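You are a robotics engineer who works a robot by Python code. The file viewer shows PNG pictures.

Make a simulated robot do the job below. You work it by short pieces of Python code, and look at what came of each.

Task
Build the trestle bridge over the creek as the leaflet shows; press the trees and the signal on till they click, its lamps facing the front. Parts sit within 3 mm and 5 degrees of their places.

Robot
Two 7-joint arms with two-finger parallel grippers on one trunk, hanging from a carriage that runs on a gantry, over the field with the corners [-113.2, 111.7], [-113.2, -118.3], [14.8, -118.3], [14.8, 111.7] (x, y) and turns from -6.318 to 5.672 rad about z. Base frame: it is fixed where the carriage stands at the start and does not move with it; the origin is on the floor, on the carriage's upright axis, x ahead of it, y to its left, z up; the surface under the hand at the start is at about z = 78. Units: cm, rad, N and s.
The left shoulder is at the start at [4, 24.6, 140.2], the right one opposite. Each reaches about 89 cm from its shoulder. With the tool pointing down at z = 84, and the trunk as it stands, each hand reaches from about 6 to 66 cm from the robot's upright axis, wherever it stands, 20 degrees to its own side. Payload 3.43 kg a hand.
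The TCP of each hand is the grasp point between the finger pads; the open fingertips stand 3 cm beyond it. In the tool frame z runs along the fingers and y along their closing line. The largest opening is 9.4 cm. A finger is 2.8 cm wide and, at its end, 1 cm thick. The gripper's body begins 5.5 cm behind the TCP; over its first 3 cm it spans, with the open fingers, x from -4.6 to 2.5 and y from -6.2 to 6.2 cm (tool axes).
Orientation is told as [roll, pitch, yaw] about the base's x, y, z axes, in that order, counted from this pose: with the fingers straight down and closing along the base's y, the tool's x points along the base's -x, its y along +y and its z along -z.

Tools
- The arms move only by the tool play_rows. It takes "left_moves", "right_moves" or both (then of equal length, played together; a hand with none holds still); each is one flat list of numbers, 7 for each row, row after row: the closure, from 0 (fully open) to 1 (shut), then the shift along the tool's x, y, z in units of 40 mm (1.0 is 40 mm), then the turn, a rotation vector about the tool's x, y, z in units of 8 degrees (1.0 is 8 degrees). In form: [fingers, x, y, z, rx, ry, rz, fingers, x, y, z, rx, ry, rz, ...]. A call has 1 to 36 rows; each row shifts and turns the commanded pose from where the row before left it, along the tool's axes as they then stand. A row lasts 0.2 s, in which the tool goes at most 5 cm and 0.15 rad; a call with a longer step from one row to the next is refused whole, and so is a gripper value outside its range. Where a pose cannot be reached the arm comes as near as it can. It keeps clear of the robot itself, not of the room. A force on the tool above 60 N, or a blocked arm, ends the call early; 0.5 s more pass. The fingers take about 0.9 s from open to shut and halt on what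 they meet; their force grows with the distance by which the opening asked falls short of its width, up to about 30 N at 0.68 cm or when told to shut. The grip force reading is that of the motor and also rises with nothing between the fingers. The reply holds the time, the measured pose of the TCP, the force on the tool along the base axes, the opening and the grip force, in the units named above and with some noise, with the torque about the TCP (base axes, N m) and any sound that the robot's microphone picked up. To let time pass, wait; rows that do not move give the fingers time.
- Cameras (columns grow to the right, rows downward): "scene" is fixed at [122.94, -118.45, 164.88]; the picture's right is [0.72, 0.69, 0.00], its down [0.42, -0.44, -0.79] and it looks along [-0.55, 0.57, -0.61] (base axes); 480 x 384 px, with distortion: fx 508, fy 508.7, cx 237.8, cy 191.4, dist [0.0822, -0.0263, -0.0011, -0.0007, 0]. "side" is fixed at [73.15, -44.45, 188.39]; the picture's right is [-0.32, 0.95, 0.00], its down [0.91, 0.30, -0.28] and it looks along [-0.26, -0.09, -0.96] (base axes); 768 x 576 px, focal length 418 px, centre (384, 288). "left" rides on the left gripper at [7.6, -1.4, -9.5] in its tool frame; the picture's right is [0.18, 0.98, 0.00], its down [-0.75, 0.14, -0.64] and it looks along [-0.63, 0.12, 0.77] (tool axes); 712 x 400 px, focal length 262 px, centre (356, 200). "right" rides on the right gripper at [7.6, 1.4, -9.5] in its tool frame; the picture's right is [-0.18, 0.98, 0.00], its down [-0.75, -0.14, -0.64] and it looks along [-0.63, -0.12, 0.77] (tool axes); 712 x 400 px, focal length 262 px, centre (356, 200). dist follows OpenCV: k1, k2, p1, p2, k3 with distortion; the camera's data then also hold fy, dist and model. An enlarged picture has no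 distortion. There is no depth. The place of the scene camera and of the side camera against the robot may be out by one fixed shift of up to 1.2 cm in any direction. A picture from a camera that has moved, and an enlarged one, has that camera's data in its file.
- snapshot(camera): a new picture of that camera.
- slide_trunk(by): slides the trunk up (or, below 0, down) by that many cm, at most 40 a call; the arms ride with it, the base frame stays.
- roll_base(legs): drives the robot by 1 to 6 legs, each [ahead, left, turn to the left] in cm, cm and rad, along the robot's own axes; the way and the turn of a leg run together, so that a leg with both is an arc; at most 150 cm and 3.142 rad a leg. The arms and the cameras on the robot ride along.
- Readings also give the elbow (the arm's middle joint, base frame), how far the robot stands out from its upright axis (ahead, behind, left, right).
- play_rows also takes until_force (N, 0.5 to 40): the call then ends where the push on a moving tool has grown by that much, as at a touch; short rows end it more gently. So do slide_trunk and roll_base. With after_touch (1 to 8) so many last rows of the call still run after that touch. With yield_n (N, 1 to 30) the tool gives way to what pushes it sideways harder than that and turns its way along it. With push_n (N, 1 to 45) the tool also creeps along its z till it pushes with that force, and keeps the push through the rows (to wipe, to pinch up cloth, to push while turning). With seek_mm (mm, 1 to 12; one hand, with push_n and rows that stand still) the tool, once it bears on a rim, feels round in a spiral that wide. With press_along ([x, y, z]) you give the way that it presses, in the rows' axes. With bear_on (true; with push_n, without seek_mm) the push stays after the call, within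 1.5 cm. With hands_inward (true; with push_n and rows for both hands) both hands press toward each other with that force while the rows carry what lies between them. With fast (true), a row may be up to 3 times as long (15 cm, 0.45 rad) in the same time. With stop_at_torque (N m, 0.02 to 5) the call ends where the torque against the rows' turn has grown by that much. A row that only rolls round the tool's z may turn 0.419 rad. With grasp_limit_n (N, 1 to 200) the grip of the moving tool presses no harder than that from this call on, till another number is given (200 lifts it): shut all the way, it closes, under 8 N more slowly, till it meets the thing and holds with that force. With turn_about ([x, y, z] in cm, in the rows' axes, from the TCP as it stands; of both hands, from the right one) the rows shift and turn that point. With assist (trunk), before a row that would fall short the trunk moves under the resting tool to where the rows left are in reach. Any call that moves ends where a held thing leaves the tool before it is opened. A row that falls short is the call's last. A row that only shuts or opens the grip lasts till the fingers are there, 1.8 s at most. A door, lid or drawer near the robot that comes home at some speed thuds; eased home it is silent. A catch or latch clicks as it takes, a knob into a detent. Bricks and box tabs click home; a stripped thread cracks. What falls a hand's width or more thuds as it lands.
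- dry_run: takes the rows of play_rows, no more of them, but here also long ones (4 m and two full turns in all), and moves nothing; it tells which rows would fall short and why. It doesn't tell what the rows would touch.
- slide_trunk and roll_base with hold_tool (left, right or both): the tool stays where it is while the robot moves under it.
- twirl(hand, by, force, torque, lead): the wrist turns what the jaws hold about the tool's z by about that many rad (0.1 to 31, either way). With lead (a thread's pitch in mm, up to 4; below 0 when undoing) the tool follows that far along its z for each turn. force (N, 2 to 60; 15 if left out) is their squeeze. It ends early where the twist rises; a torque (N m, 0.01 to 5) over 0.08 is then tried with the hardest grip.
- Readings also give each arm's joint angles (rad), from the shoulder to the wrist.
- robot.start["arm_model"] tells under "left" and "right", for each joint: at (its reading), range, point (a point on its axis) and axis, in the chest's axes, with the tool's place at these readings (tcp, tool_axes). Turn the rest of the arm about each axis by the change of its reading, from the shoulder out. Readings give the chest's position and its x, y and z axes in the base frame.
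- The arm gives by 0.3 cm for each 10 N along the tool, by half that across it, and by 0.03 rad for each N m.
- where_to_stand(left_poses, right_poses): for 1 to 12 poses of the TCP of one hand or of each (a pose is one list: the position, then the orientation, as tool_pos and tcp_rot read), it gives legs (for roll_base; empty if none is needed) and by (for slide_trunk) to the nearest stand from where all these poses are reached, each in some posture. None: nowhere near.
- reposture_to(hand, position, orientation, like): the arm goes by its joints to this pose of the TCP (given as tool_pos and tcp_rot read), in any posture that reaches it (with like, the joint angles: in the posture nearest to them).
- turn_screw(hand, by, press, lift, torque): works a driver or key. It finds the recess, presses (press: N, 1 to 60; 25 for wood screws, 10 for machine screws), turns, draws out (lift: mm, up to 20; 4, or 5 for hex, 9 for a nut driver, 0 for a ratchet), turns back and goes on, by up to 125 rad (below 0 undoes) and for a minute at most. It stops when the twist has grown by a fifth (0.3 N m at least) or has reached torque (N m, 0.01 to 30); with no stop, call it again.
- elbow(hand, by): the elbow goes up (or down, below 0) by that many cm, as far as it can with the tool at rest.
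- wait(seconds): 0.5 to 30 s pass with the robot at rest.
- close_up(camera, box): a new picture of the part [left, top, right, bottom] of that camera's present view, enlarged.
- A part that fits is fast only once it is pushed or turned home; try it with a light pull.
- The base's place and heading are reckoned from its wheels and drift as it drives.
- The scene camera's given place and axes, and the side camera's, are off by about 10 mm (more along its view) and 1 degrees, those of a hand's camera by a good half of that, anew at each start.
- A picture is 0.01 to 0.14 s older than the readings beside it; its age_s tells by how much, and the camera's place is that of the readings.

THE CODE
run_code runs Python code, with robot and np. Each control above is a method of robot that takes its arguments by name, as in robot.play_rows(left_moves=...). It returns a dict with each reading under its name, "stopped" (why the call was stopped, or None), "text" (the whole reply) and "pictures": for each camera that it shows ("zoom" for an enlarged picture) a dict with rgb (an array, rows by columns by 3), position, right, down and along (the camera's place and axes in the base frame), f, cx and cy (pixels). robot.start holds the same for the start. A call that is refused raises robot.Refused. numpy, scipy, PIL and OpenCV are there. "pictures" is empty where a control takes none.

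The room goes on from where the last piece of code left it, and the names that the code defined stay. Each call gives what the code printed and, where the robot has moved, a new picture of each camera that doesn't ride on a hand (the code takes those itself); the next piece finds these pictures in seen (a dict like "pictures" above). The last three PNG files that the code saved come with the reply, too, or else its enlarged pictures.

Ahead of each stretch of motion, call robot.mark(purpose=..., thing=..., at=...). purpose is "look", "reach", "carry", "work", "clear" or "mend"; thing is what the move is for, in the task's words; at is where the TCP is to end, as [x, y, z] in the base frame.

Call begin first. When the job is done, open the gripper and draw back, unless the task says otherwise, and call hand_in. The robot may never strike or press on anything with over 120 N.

Request:
begin()

```text
The code runs in /workdir/runs/start0.
clock: 0.0
left_tool_pos: [50.36, -0.83, 105.39]
left_tcp_rot: [0.003, 0.0, -0.001]
left_contact_force: [1.0, 0.3, -0.4]
left_moment: [0.0, 0.02, 0.03]
left_grip_width: 9.42
left_grasp_force: 0.1
left_joint angles: [0.459, -0.197, -0.515, 1.513, 0.155, -2.011, 0.405]
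left_elbow: [20.77, 16.36, 111.67]
right_tool_pos: [37.06, -55.01, 109.4]
right_tcp_rot: [0.0, 0.002, -0.001]
right_contact_force: [-0.5, -0.2, -0.4]
right_moment: [-0.01, 0.04, 0.02]
right_grip_width: 9.44
right_grasp_force: 0.0
right_joint angles: [-0.487, 1.745, 0.208, 1.773, -1.262, 0.094, 1.848]
right_elbow: [9.73, -57.83, 144.57]
trunk travel left (down, up): [-63.5, 14.6]
robot x, y, heading: [0.53, -0.12, 0.0]
stands out: [55.4, 9.4, 31.4, 64.6]
chest position: [-0.03, -0.09, 140.25]
chest axes: [[1.0, 0.0, 0.0], [0.0, 1.0, 0.0], [0.0, 0.0, 1.0]]
at 0 s; pictures: scene, side
```

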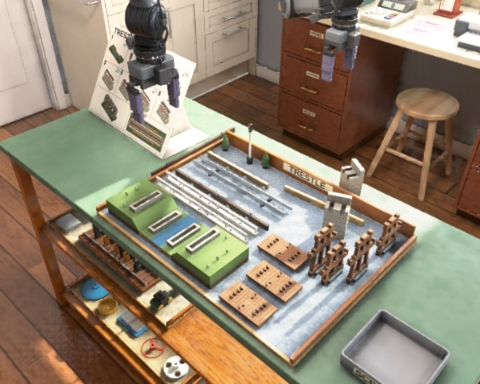

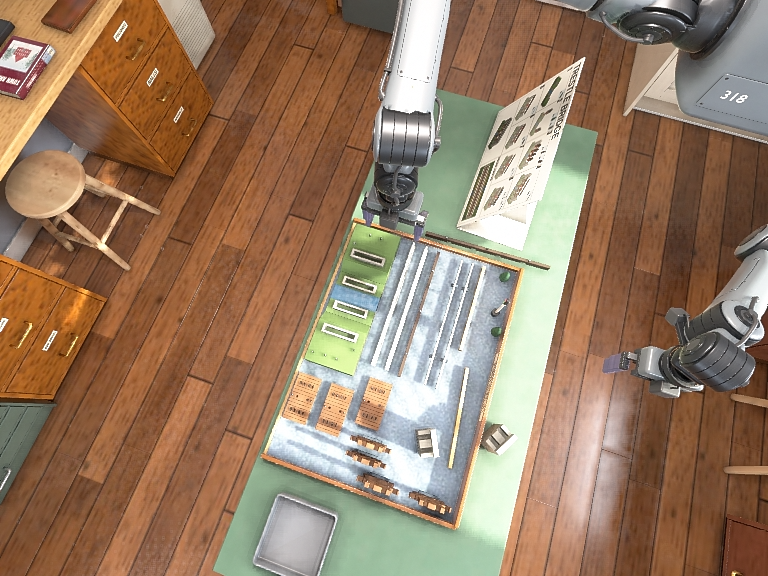

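```python
import os, json
from PIL import Image
print(robot.start.keys())
print(json.dumps(robot.start["arm_model"], default=str)[:3000])
def save(p, name):
    Image.fromarray(np.asarray(p['rgb']).astype(np.uint8)).save(name)
for k,p in robot.start['pictures'].items():
    print(k, {a:b for a,b in p.items() if a!='rgb'})
r=robot.close_up(camera='side', box=[445,50,605,250]); save(r['pictures']['zoom'],'z1.png'); print({a:b for a,b in r['pictures']['zoom'].items() if a!='rgb'}, r['pictures']['zoom']['rgb'].shape)
r=robot.close_up(camera='scene', box=[80,20,220,170]); save(r['pictures']['zoom'],'z2.png')
r=robot.snapshot(camera='right'); save(r['pictures']['right'],'z3.png')
```

```text
dict_keys(['stopped', 'text', 'clock', 'left_tool_pos', 'left_tcp_rot', 'left_contact_force', 'left_moment', 'left_grip_width', 'left_grasp_force', 'left_joint angles', 'left_elbow', 'right_tool_pos', 'right_tcp_rot', 'right_contact_force', 'right_moment', 'right_grip_width', 'right_grasp_force', 'right_joint angles', 'right_elbow', 'trunk travel left (down, up)', 'robot x, y, heading', 'stands out', 'chest position', 'chest axes', 'pictures', 'arm_model'])
{"left": {"at": [0.45937, -0.19705, -0.51452, 1.5132, 0.15464, -2.0101, 0.40422], "range": [[-1.15192, 2.96706], [-0.40143, 2.56563], [-2.56563, 2.56563], [0.03491, 2.51327], [-1.46608, 1.46608], [-2.00713, 2.00713], [-3.00197, 3.00197]], "point": [[4.0, 17.32, 0.0], [4.0, 24.62, 0.0], [8.42, 22.63, -8.93], [21.04, 16.48, -28.3], [43.81, 2.0, -19.22], [50.31, -0.78, -15.89], [50.32, -0.79, -21.39]], "axis": [[0.0, -1.0, 0.0], [0.8963, 0.0, 0.4434], [-0.4348, 0.1957, 0.879], [-0.5167, -0.8537, -0.0655], [-0.3917, 0.1676, 0.9047], [-0.3932, -0.9194, 0.0001], [-0.0007, 0.0004, 1.0]], "slides": [false, false, false, false, false, false, false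], "tcp": [50.33, -0.79, -34.89], "tool_axes": [[-1.0, 0.0, -0.0007], [0.0, 1.0, -0.0004], [0.0007, -0.0004, -1.0]]}, "right": {"at": [-0.48642, 1.74515, 0.20822, 1.77273, -1.26205, 0.09442, 1.84813], "range": [[-1.15192, 2.96706], [-0.40143, 2.56563], [-2.56563, 2.56563], [0.03491, 2.51327], [-1.46608, 1.46608], [-2.00713, 2.00713], [-3.00197, 3.00197]], "point": [[4.0, -17.32, 0.0], [4.0, -24.62, 0.0], [4.82, -34.63, 1.56], [9.75, -57.87, 4.33], [36.76, -54.28, -3.94], [36.96, -54.99, -11.72], [36.96, -54.99, -17.22]], "axis": [[0.0, -1.0, 0.0], [-0.884, 0.0, 0.4675], [0.0811, -0.9848, 0.1533], [0.2677, 0.1697, 0.9484], [0.2721, -0.9576, 0.0945], [0.9619, 0.2733, -0.0001], [0.0, -0.0002, -1.0]], "slides": [false, false, false, false, false, false, false], "tcp": [36.96, -55.0, -30.72], "tool_axes": [[-1.0, 0.0005, 0.0], [0.0005, 1.0, -0.0002], [0.0, -0.0002, -1.0]]}}
scene {'position': array([ 122.94, -118.45,  164.88]), 'right': array([0.721 , 0.6929, 0.    ]), 'down': array([ 0.4213, -0.4384, -0.794 ]), 'along': array([-0.5501,  0.5725, -0.608 ]), 'f': 508.0, 'cx': 237.8, 'cy': 191.4, 'fy': 508.7, 'dist': array([ 0.0822, -0.0263, -0.0011, -0.0007,  0.    ]), 'model': 'radial', 'age_s': 0.076}
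right {'position': array([ 29.3 , -53.52, 118.92]), 'right': array([ 1.832e-01,  9.831e-01, -6.000e-04]), 'down': array([ 0.7538, -0.14  ,  0.642 ]), 'along': array([ 0.6311, -0.1181, -0.7667]), 'f': 262.0, 'cx': 356.0, 'cy': 200.0, 'age_s': 0.047}
left {'position': array([ 42.66,  -2.11, 114.92]), 'right': array([-1.849e-01,  9.828e-01, -6.000e-04]), 'down': array([0.7534, 0.1421, 0.642 ]), 'along': array([ 0.631 ,  0.1183, -0.7667]), 'f': 262.0, 'cx': 356.0, 'cy': 200.0, 'age_s': 0.026}
side {'position': array([ 73.15, -44.45, 188.39]), 'right': array([-0.3175,  0.9483,  0.    ]), 'down': array([ 0.9106,  0.3049, -0.2789]), 'along': array([-0.2645, -0.0886, -0.9603]), 'f': 418.5, 'cx': 384.0, 'cy': 288.0, 'age_s': 0.068}
{'position': array([ 73.15, -44.45, 188.39]), 'right': array([-0.3175,  0.9483,  0.    ]), 'down': array([ 0.9106,  0.3049, -0.2789]), 'along': array([-0.2645, -0.0886, -0.9603]), 'f': 1205.2, 'cx': -22.1, 'cy': 685.4, 'age_s': 0.068} (576, 768, 3)
at 0 s; pictures: z1.png, z2.png, z3.png
```

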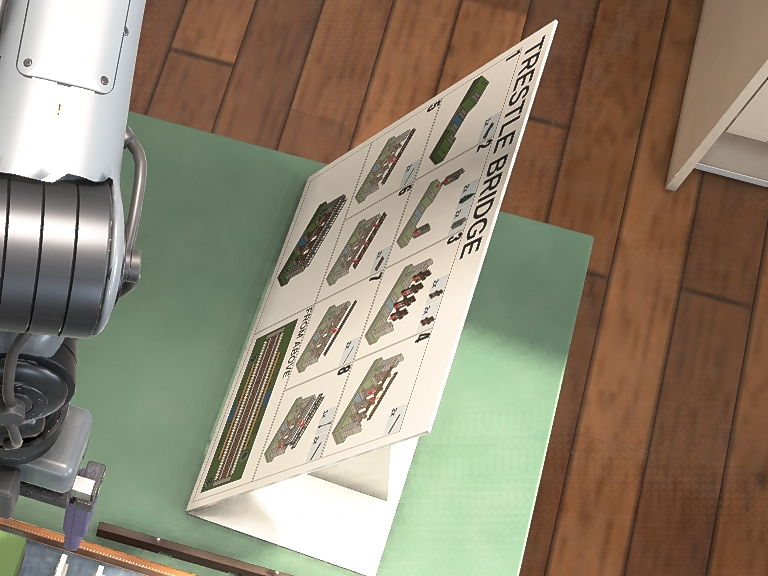

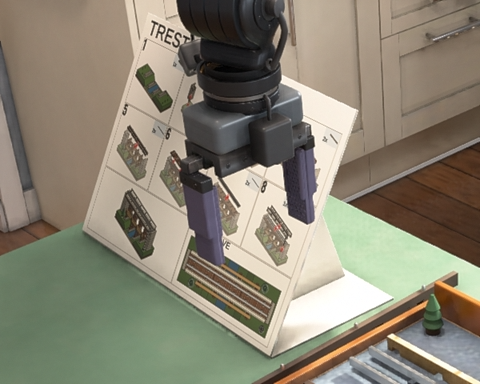

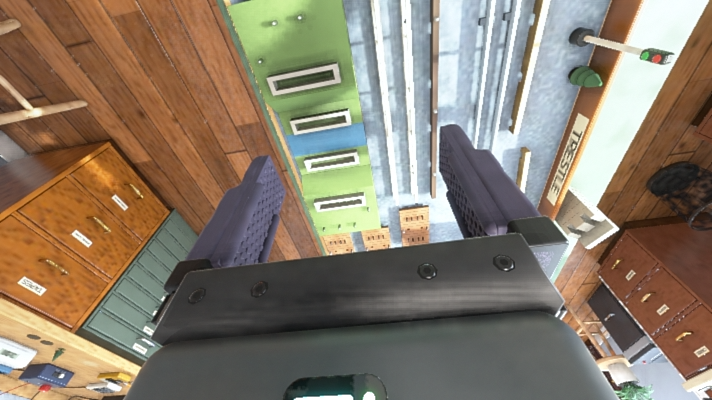

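```python
import cv2
def zoom(cam, box):
    return robot.close_up(camera=cam, box=list(map(float,box)))['pictures']['zoom']
def ray(p,u,v):
    x=(u-p['cx'])/p['f']; y=(v-p['cy'])/p.get('fy',p['f'])
    if 'dist' in p and p['dist'] is not None and np.any(p['dist']):
        K=np.array([[p['f'],0,p['cx']],[0,p.get('fy',p['f']),p['cy']],[0,0,1.]])
        x,y=cv2.undistortPoints(np.array([[[u,v]]],float),K,np.array(p['dist'],float))[0,0]
    d=np.array(p['right'])*x+np.array(p['down'])*y+np.array(p['along'])
    return np.array(p['position'],float), d/np.linalg.norm(d)
def onz(p,u,v,z):
    o,d=ray(p,u,v); return o+d*(z-o[2])/d[2]
def proj(p,P):
    P=np.asarray(P,float); q=P-np.array(p['position'])
    x=q@np.array(p['right']); y=q@np.array(p['down']); z=q@np.array(p['along'])
    x=x/z;y=y/z
    if 'dist' in p and p['dist'] is not None and np.any(p['dist']):
        k1,k2,p1,p2,k3=p['dist']; r2=x*x+y*y; c=1+k1*r2+k2*r2*r2+k3*r2**3
        x,y=x*c+2*p1*x*y+p2*(r2+2*x*x), y*c+p1*(r2+2*y*y)+2*p2*x*y
    return np.stack([p['f']*x+p['cx'], p.get('fy',p['f'])*y+p['cy']],-1)
def tri(obs):
    A=np.zeros((3,3));b=np.zeros(3)
    for p,u,v in obs:
        o,d=ray(p,u,v); M=np.eye(3)-np.outer(d,d); A+=M;b+=M@o
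    X=np.linalg.solve(A,b)
    return X,[np.round(proj(p,X)-[u,v],1) for p,u,v in obs]
def warp(p,O,ex,ey,w,h,s):
    # picture of plane: O top-left, ex/ey unit vectors, w,h cm, s px/cm
    uu,vv=np.meshgrid(np.arange(int(w*s))/s,np.arange(int(h*s))/s)
    P=np.array(O)+uu[...,None]*np.array(ex)+vv[...,None]*np.array(ey)
    uv=proj(p,P).astype(np.float32)
    return cv2.remap(np.asarray(p['rgb']).astype(np.uint8),uv[...,0],uv[...,1],cv2.INTER_CUBIC)
zs=zoom('side',[445,50,605,250]); zc=zoom('scene',[80,20,220,170])
TL=tri([(zs,556,21),(zc,122,12)]); TR=tri([(zs,430,433),(zc,357,110)]); BR=tri([(zs,187,511),(zc,270,355)]); BL=tri([(zs,307,177),(zc,82,230)])
print(TL,TR,BR,BL)
# mosaic with homography
tiles=[]
src=np.array([[556,21],[430,433],[187,511],[307,177]],float)
srcfull=(src-[zs['cx'],zs['cy']])/zs['f']
W,H=2000,1900
Hm=cv2.getPerspectiveTransform(np.array([[0,0],[W,0],[W,H],[0,H]],np.float32),(srcfull*1000).astype(np.float32))
uu,vv=np.meshgrid(np.arange(W),np.arange(H)); q=np.stack([uu,vv,np.ones_like(uu)],-1)@Hm.T; q=q[...,:2]/q[...,2:]/1000
out=np.zeros((H,W,3),np.uint8)
for b in [[470,50,598,146],[450,110,578,206],[450,150,578,246]]:
    z=zoom('side',b); uv=(q*z['f']+[z['cx'],z['cy']]).astype(np.float32)
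    im=cv2.remap(z['rgb'].astype(np.uint8),uv[...,0],uv[...,1],cv2.INTER_CUBIC)
    m=(uv[...,0]>2)&(uv[...,0]<765)&(uv[...,1]>2)&(uv[...,1]<573); out[m]=im[m]
Image.fromarray(out[:760]).save('l1.png'); Image.fromarray(out[700:1350]).save('l2.png'); Image.fromarray(out[1250:]).save('l3.png')
```

```text
(array([-26.8613461 , -24.68153298, 103.07521615]), [array([ -7.3, -27.9]), array([17.3,  9. ])]) (array([ 18.7453843 , -26.07503749, 104.42586234]), [array([ -4.3, -12.4]), array([8.8, 2.9])]) (array([ 18.46686835, -41.28280932,  78.7832047 ]), [array([-3.6, -9.8]), array([8.6, 2.7])]) (array([-23.63632706, -39.56084265,  78.62840952]), [array([-2.7, -8.8]), array([6.8, 3.1])])
at 0 s; pictures: l1.png, l2.png, l3.png
```

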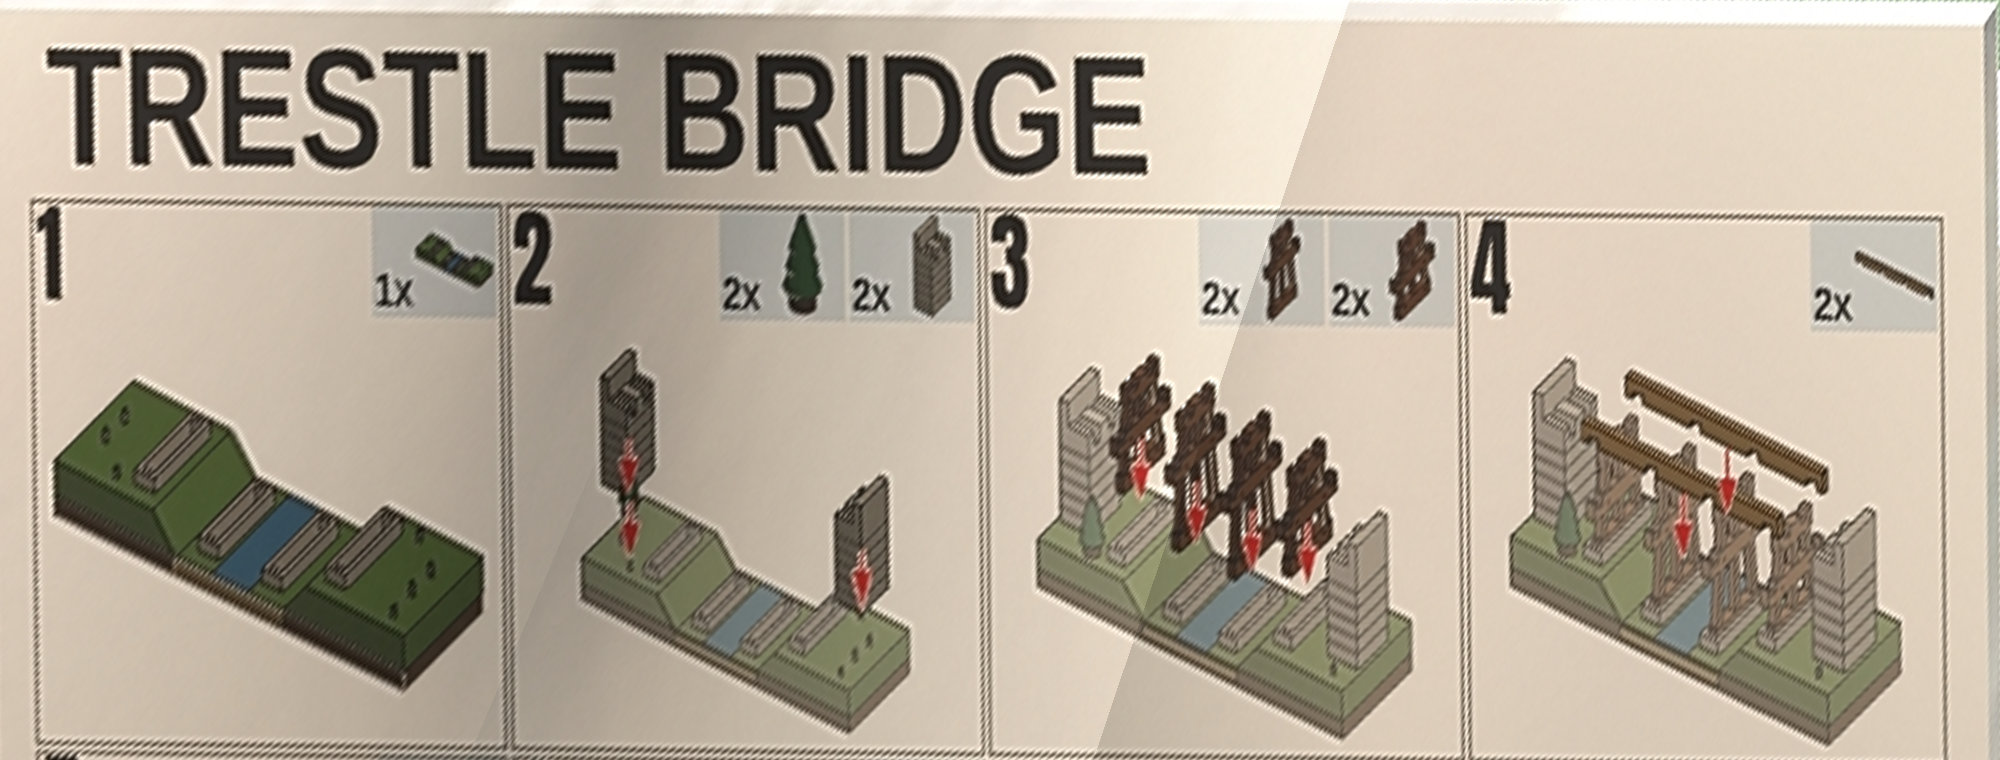

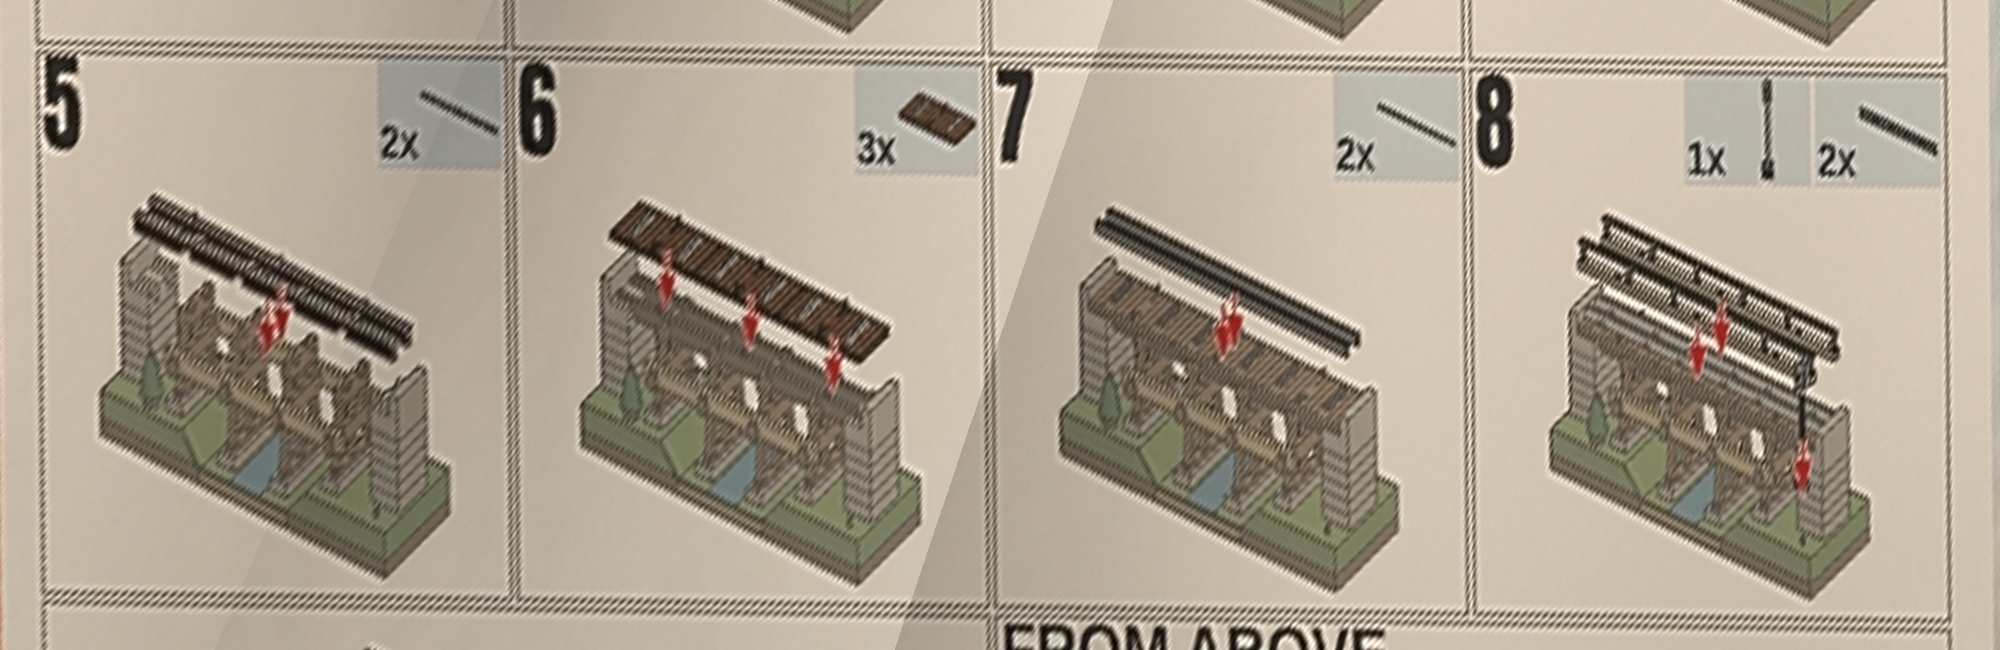

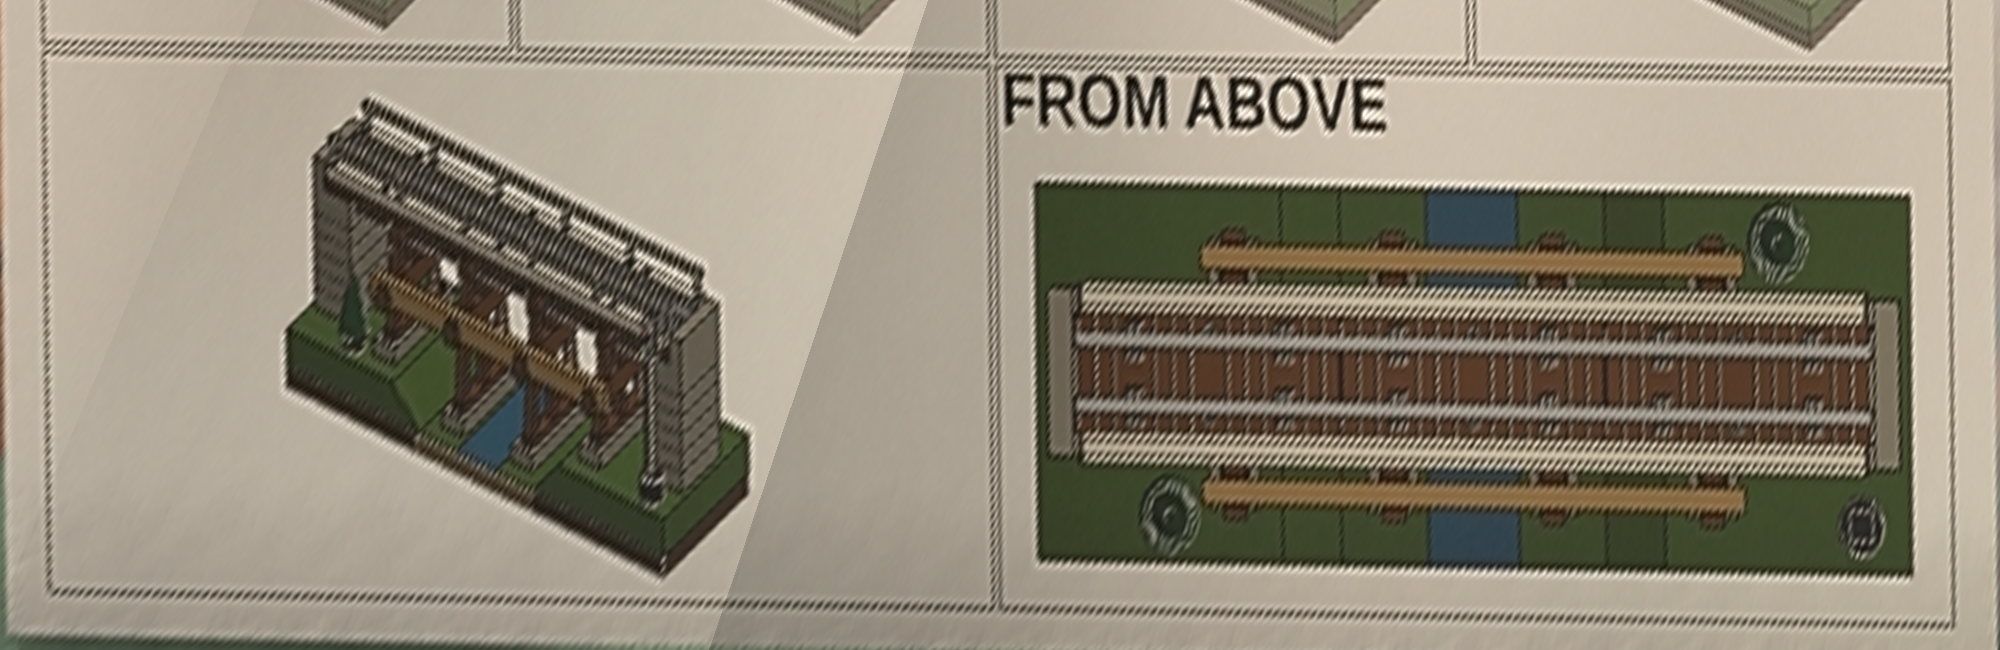

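```python
Z={}
def big(p,name,s=2):
    im=Image.fromarray(np.asarray(p['rgb']).astype(np.uint8)); im=im.resize((int(im.width*s),int(im.height*s)),Image.LANCZOS); im.save(name)
Z['s1']=zoom('side',[280,210,440,330]); Z['s2']=zoom('side',[270,290,430,410]); Z['s3']=zoom('side',[400,225,560,345])
big(Z['s1'],'a.png');big(Z['s2'],'b.png');big(Z['s3'],'c.png')
```

```text
at 0 s; pictures: a.png, b.png, c.png
```

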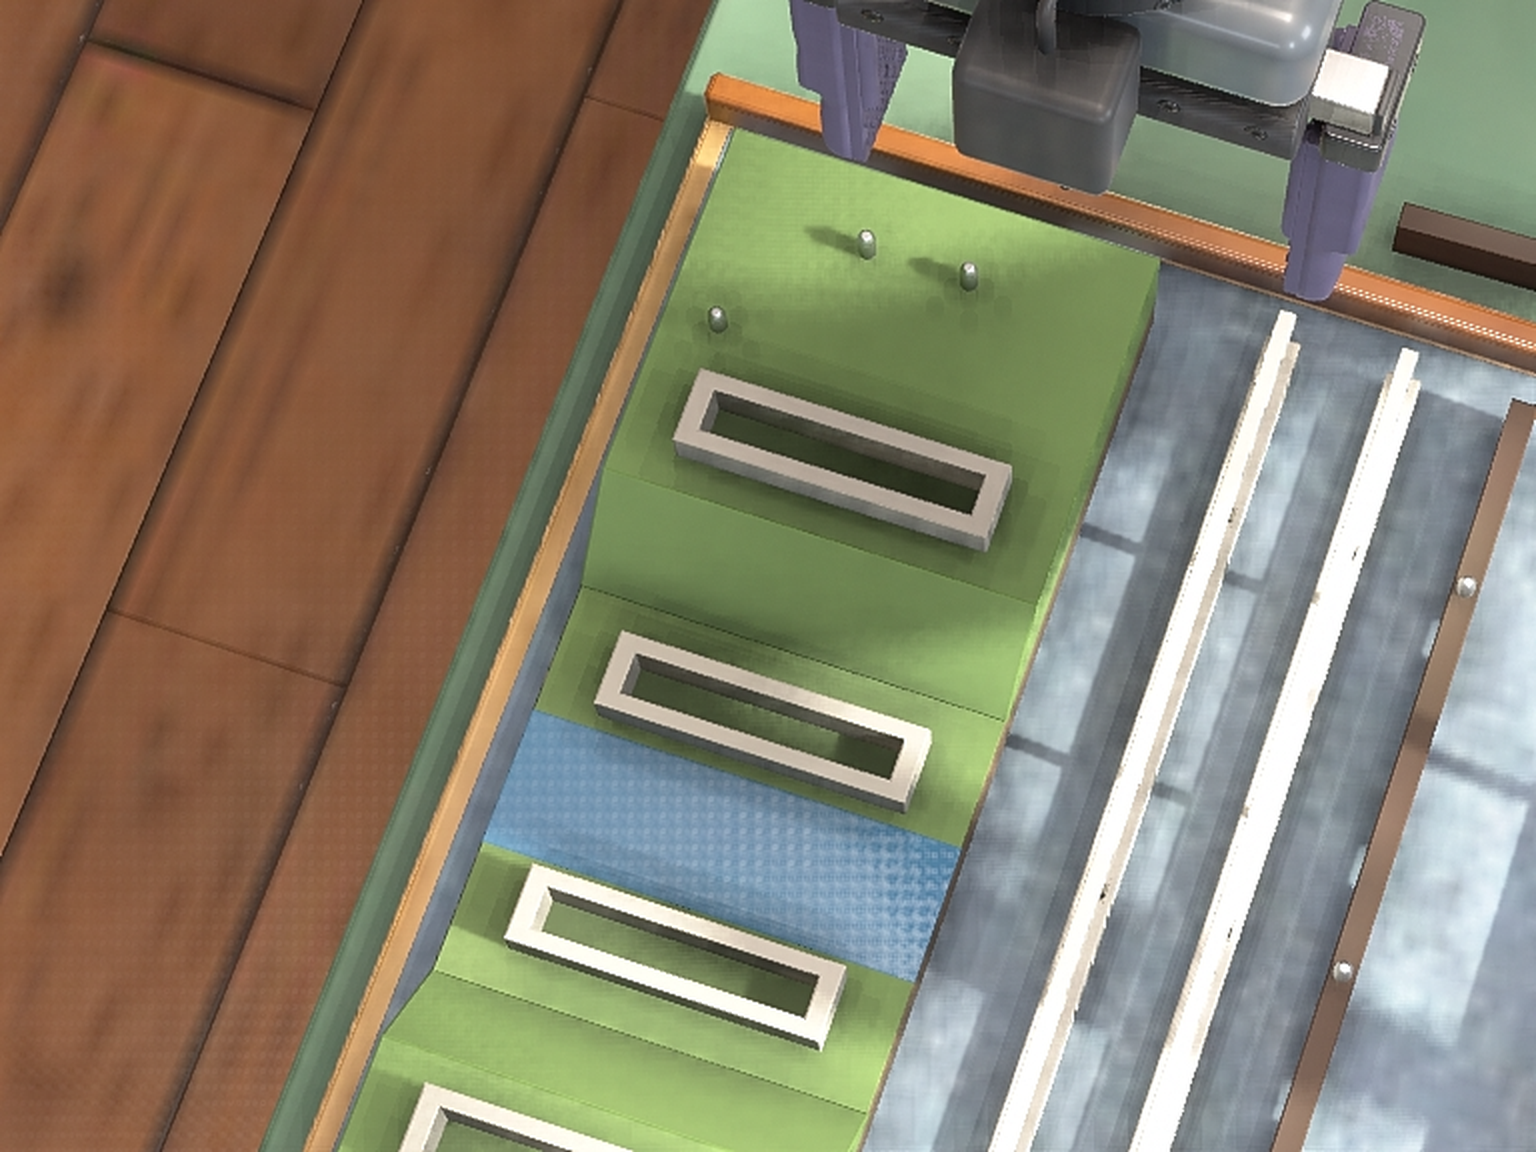

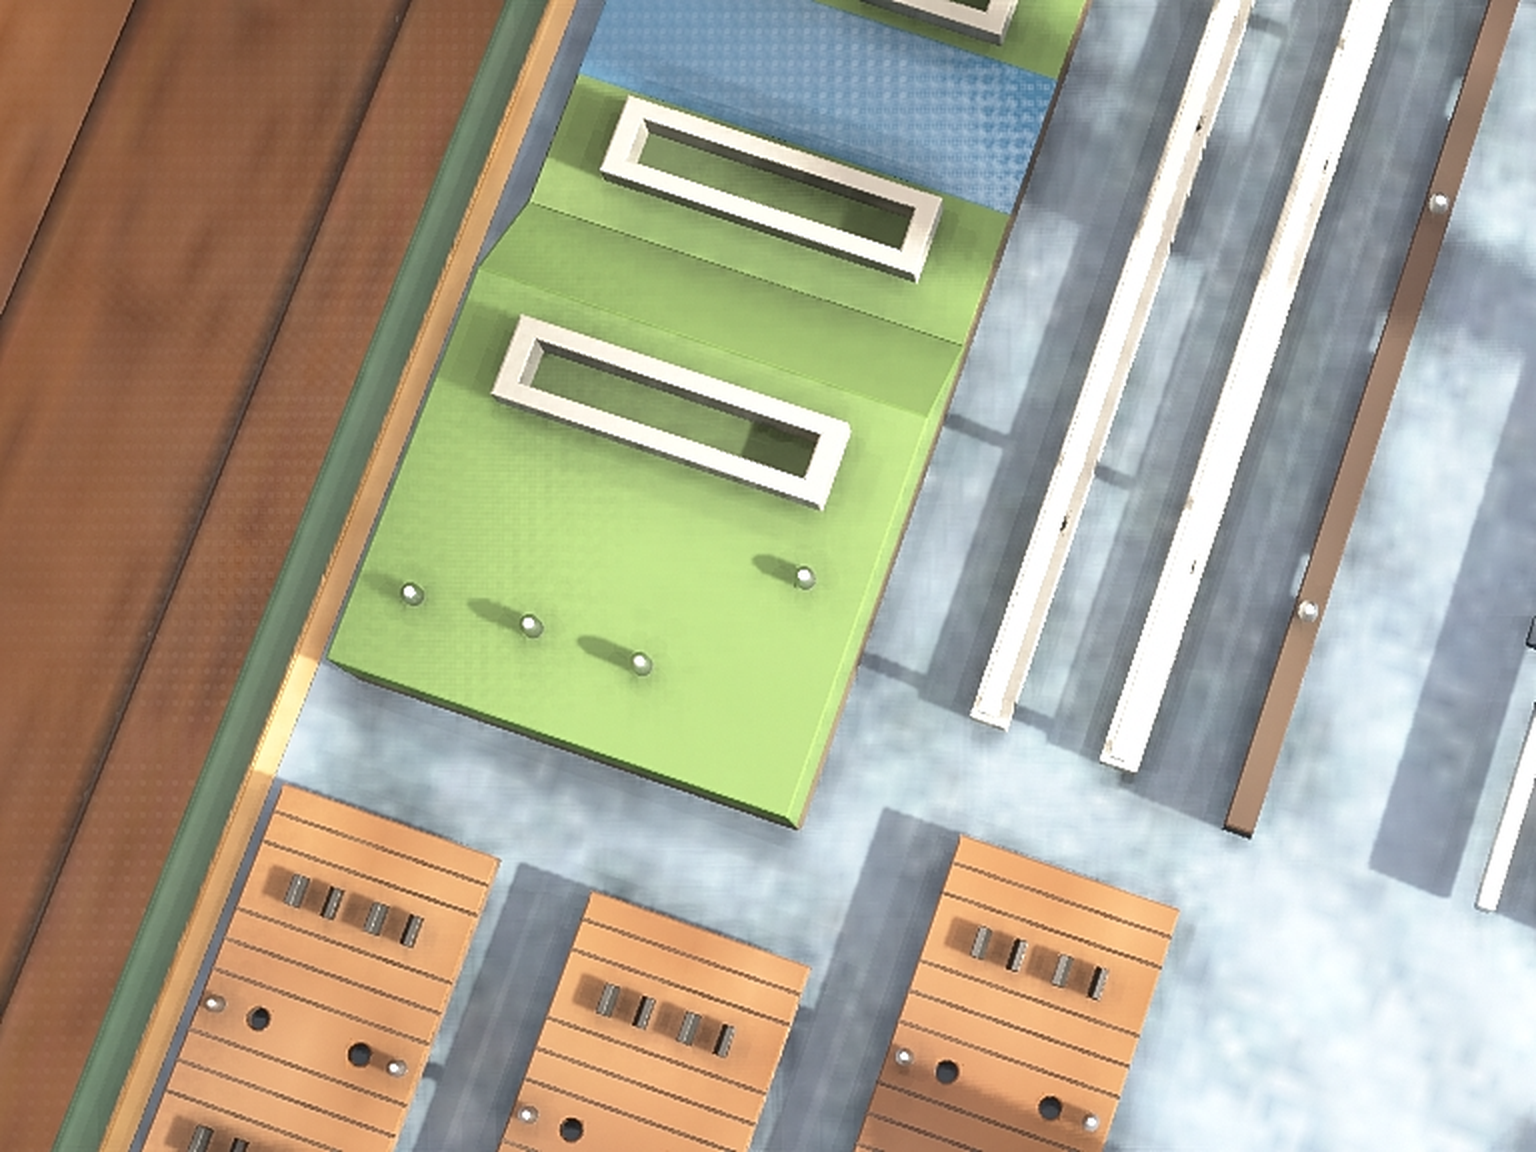

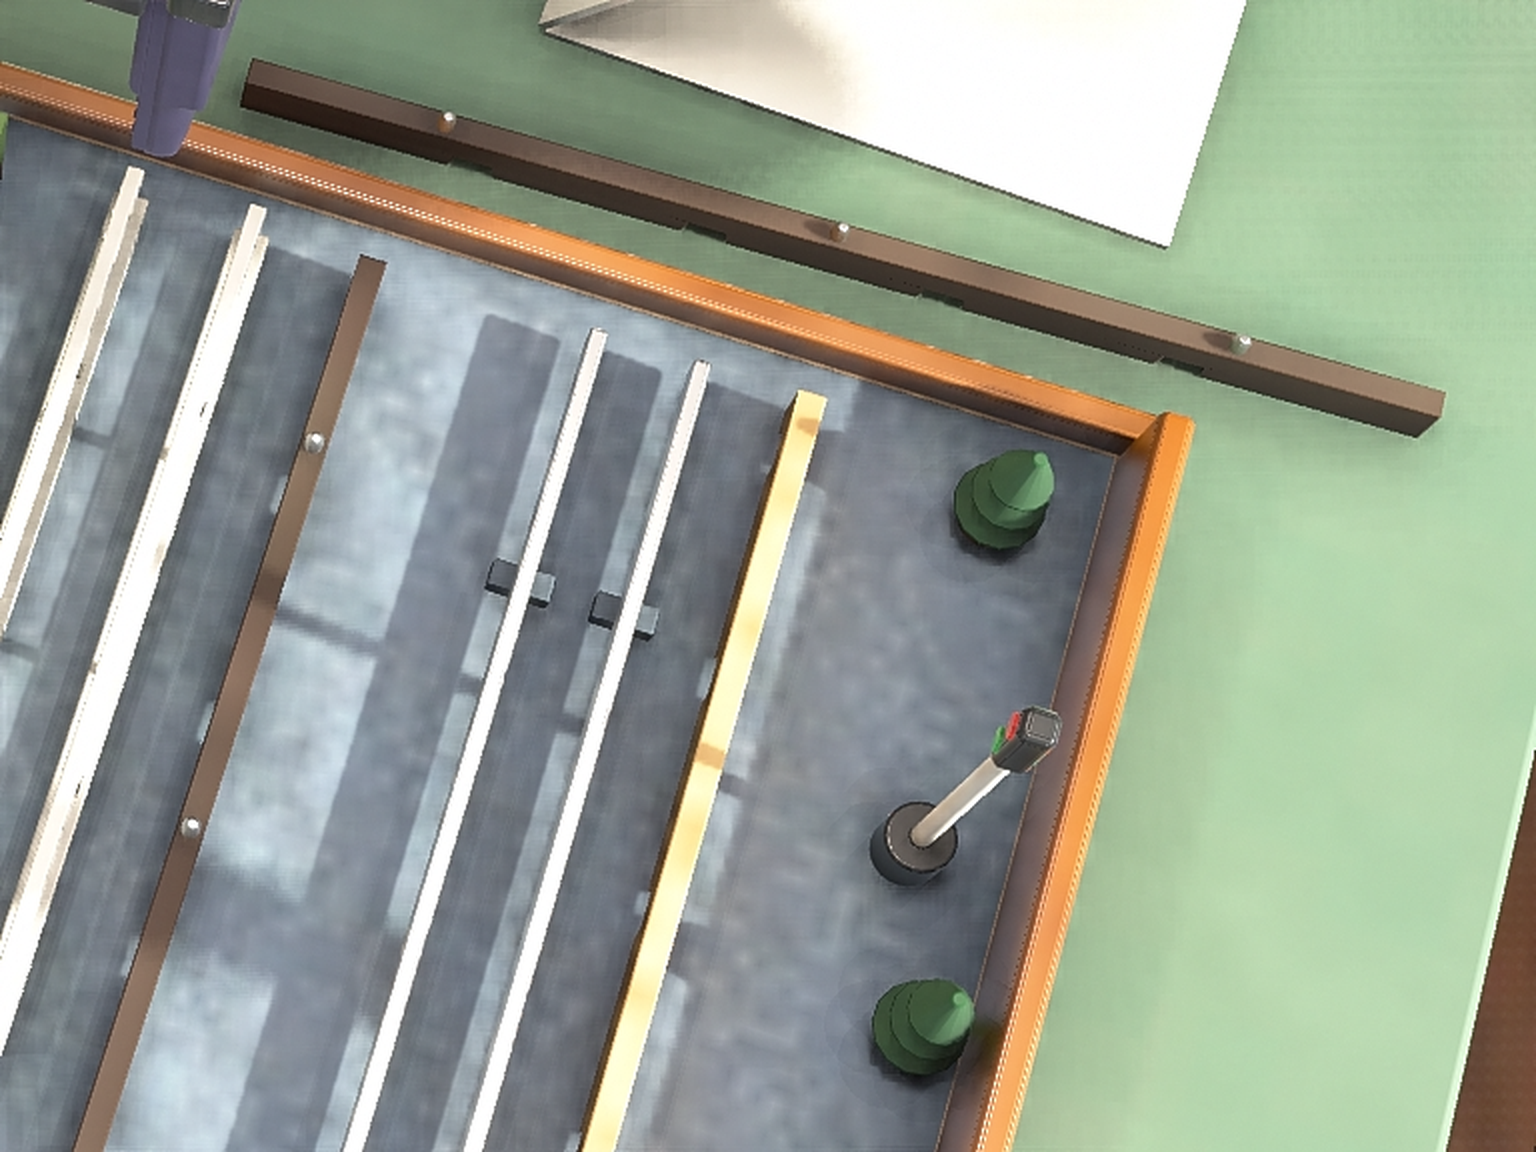

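```python
Z['s4']=zoom('side',[335,420,463,516]); Z['s5']=zoom('side',[400,390,528,486]); Z['s6']=zoom('side',[272,355,400,451])
big(Z['s4'],'a.png');big(Z['s5'],'b.png');big(Z['s6'],'c.png')
```

```text
at 0 s; pictures: a.png, b.png, c.png
```

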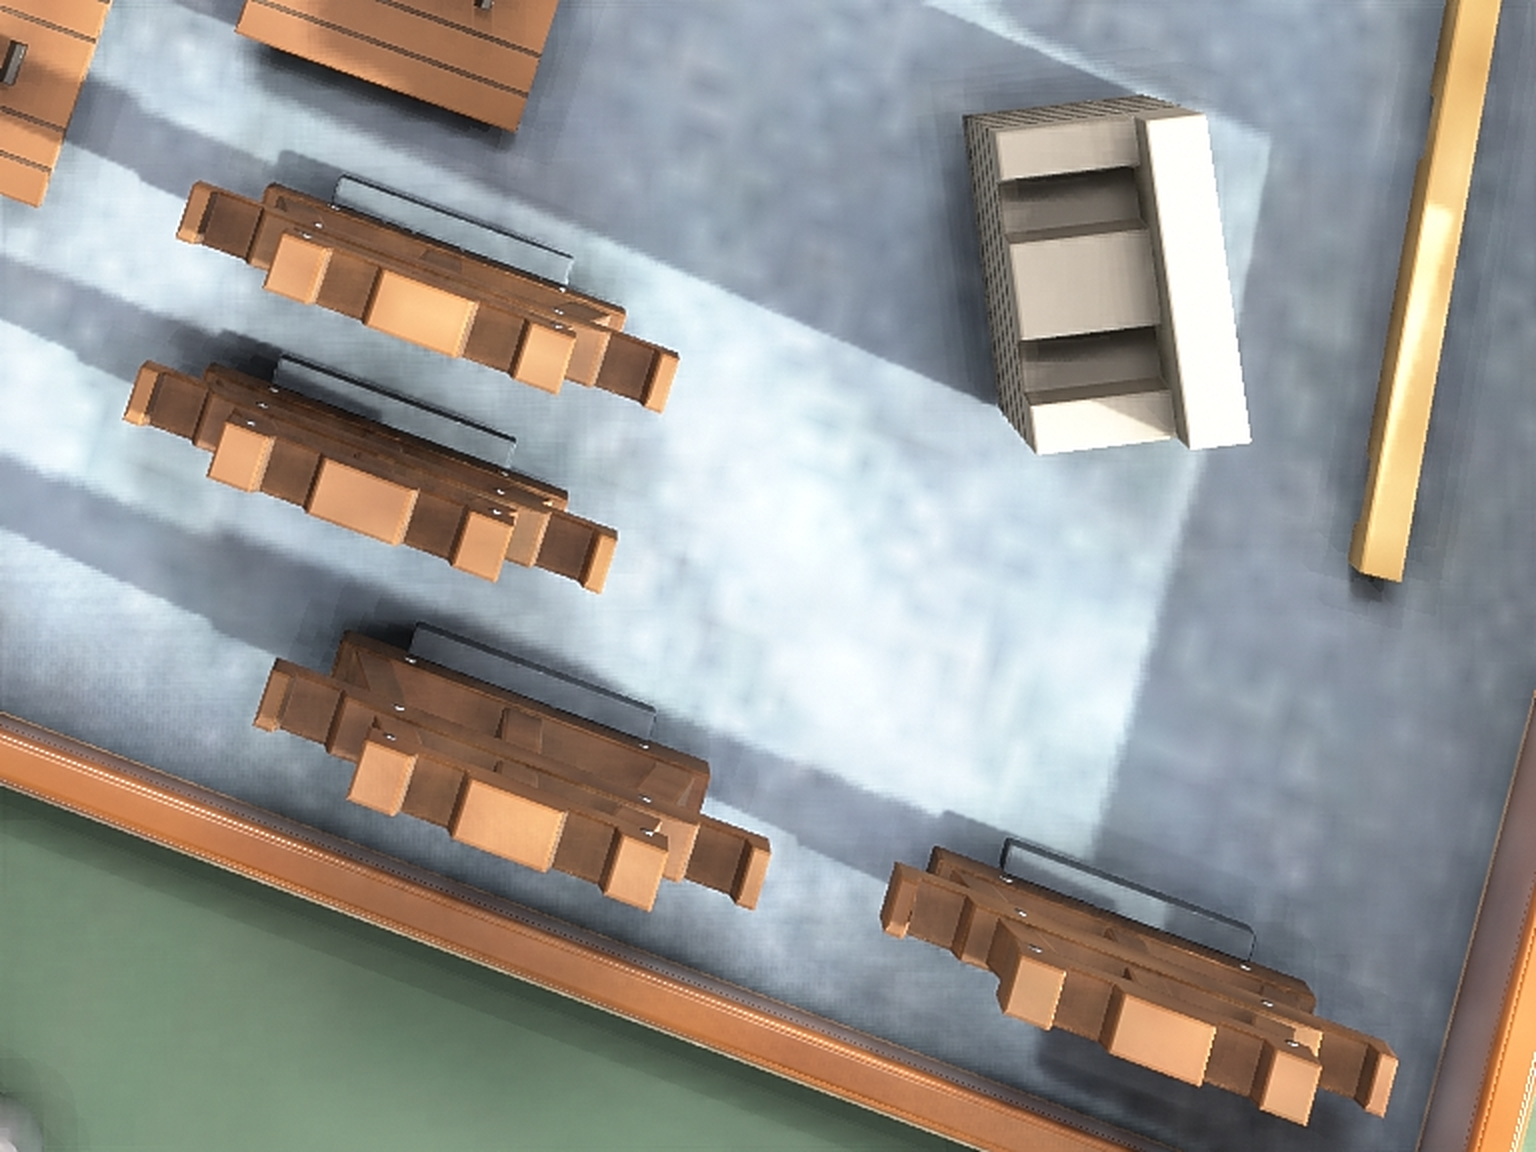

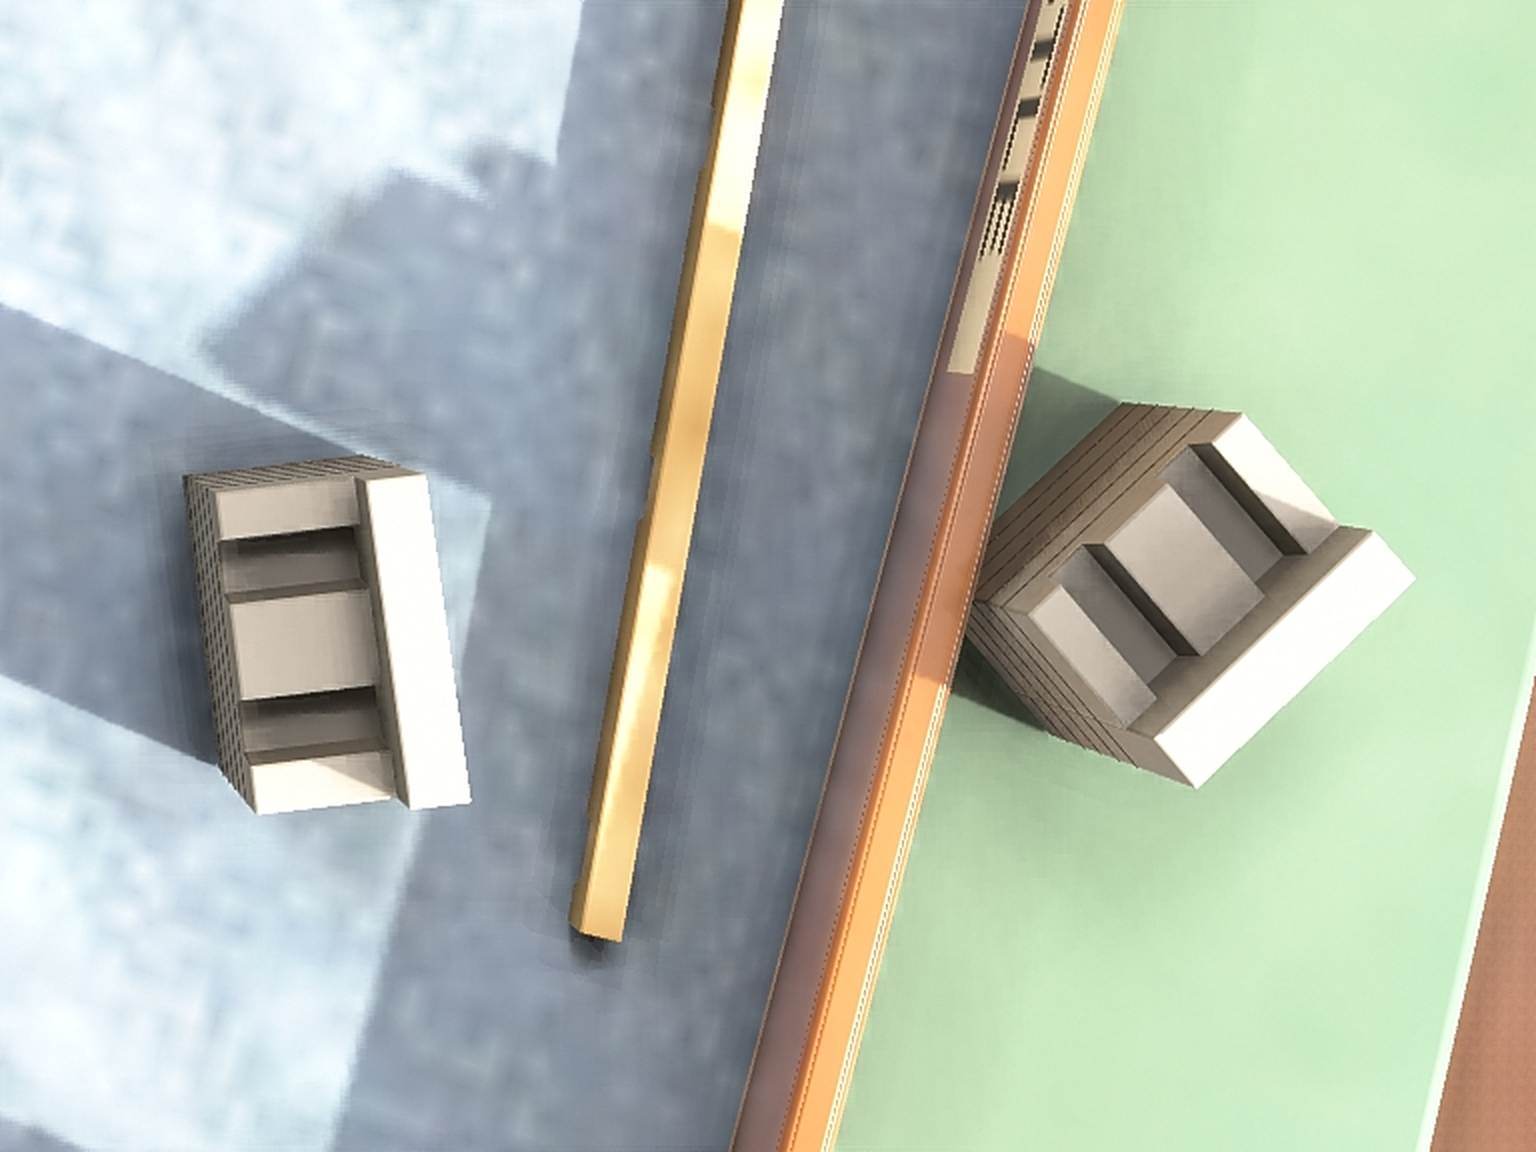

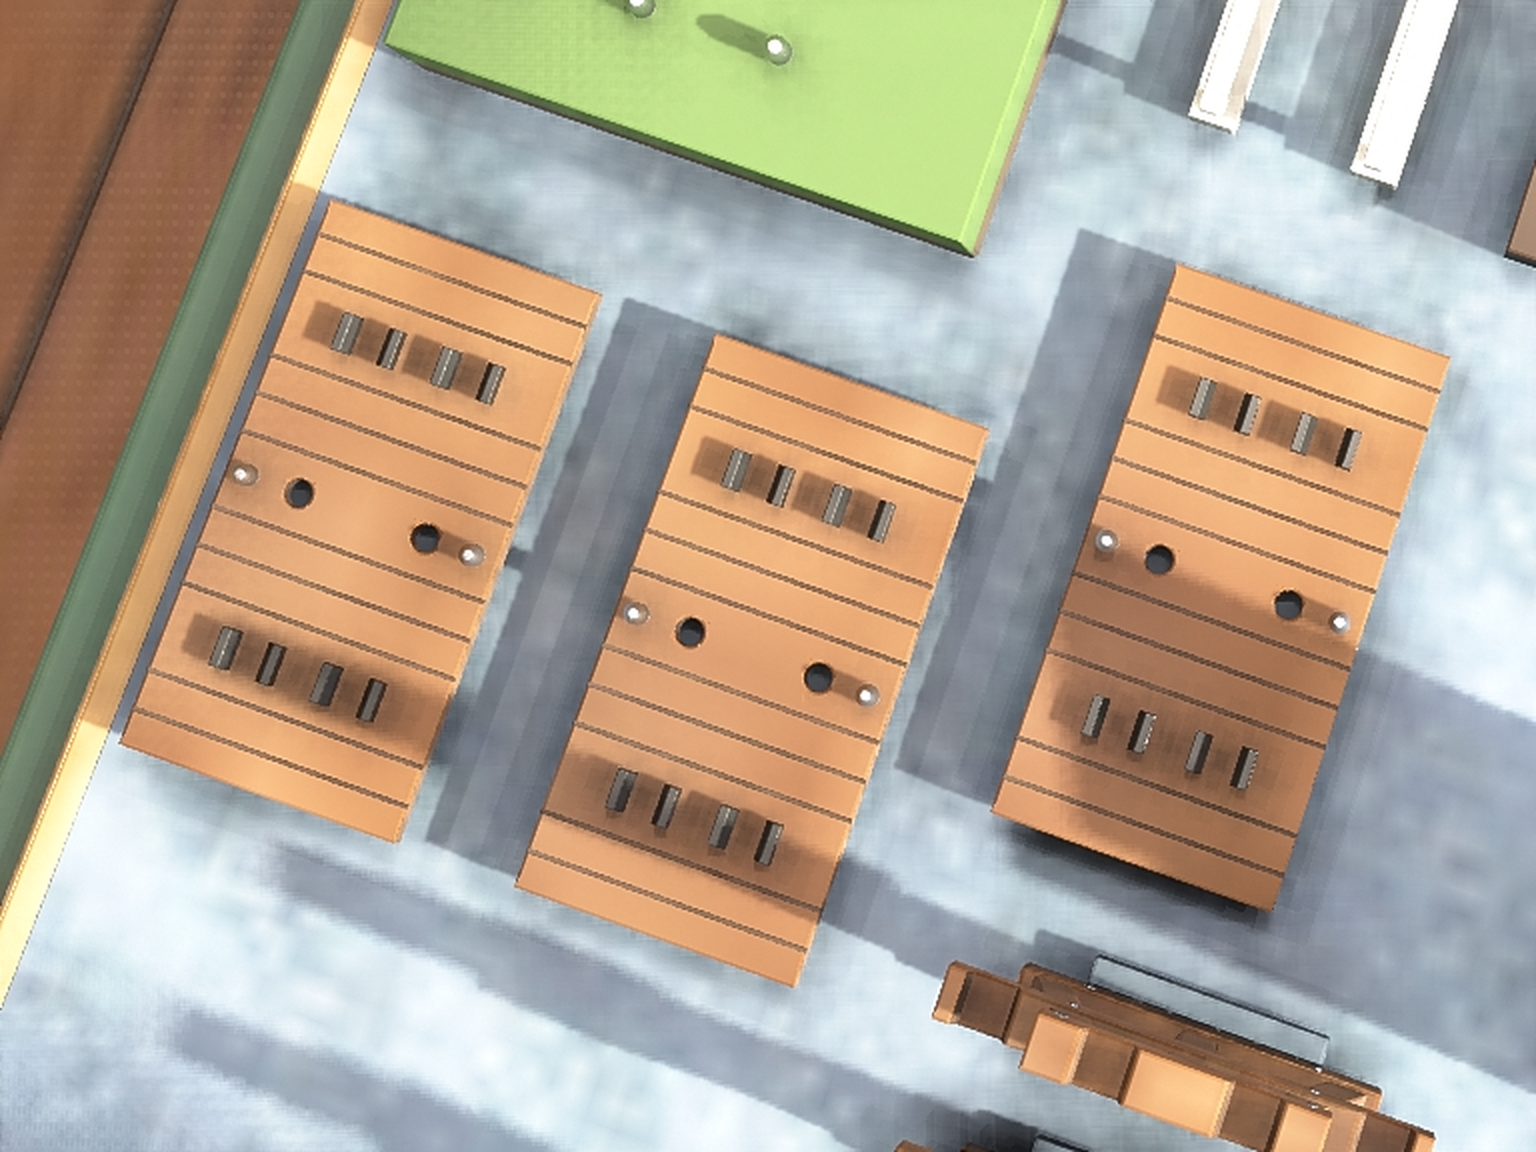

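```python
Z['c1']=zoom('scene',[300,208,405,292]); Z['c2']=zoom('scene',[100,170,255,294]); Z['c3']=zoom('scene',[280,150,380,230])
big(Z['c1'],'a.png',3);big(Z['c2'],'b.png',3);big(Z['c3'],'c.png',3)
```

```text
at 0 s; pictures: a.png, b.png, c.png
```

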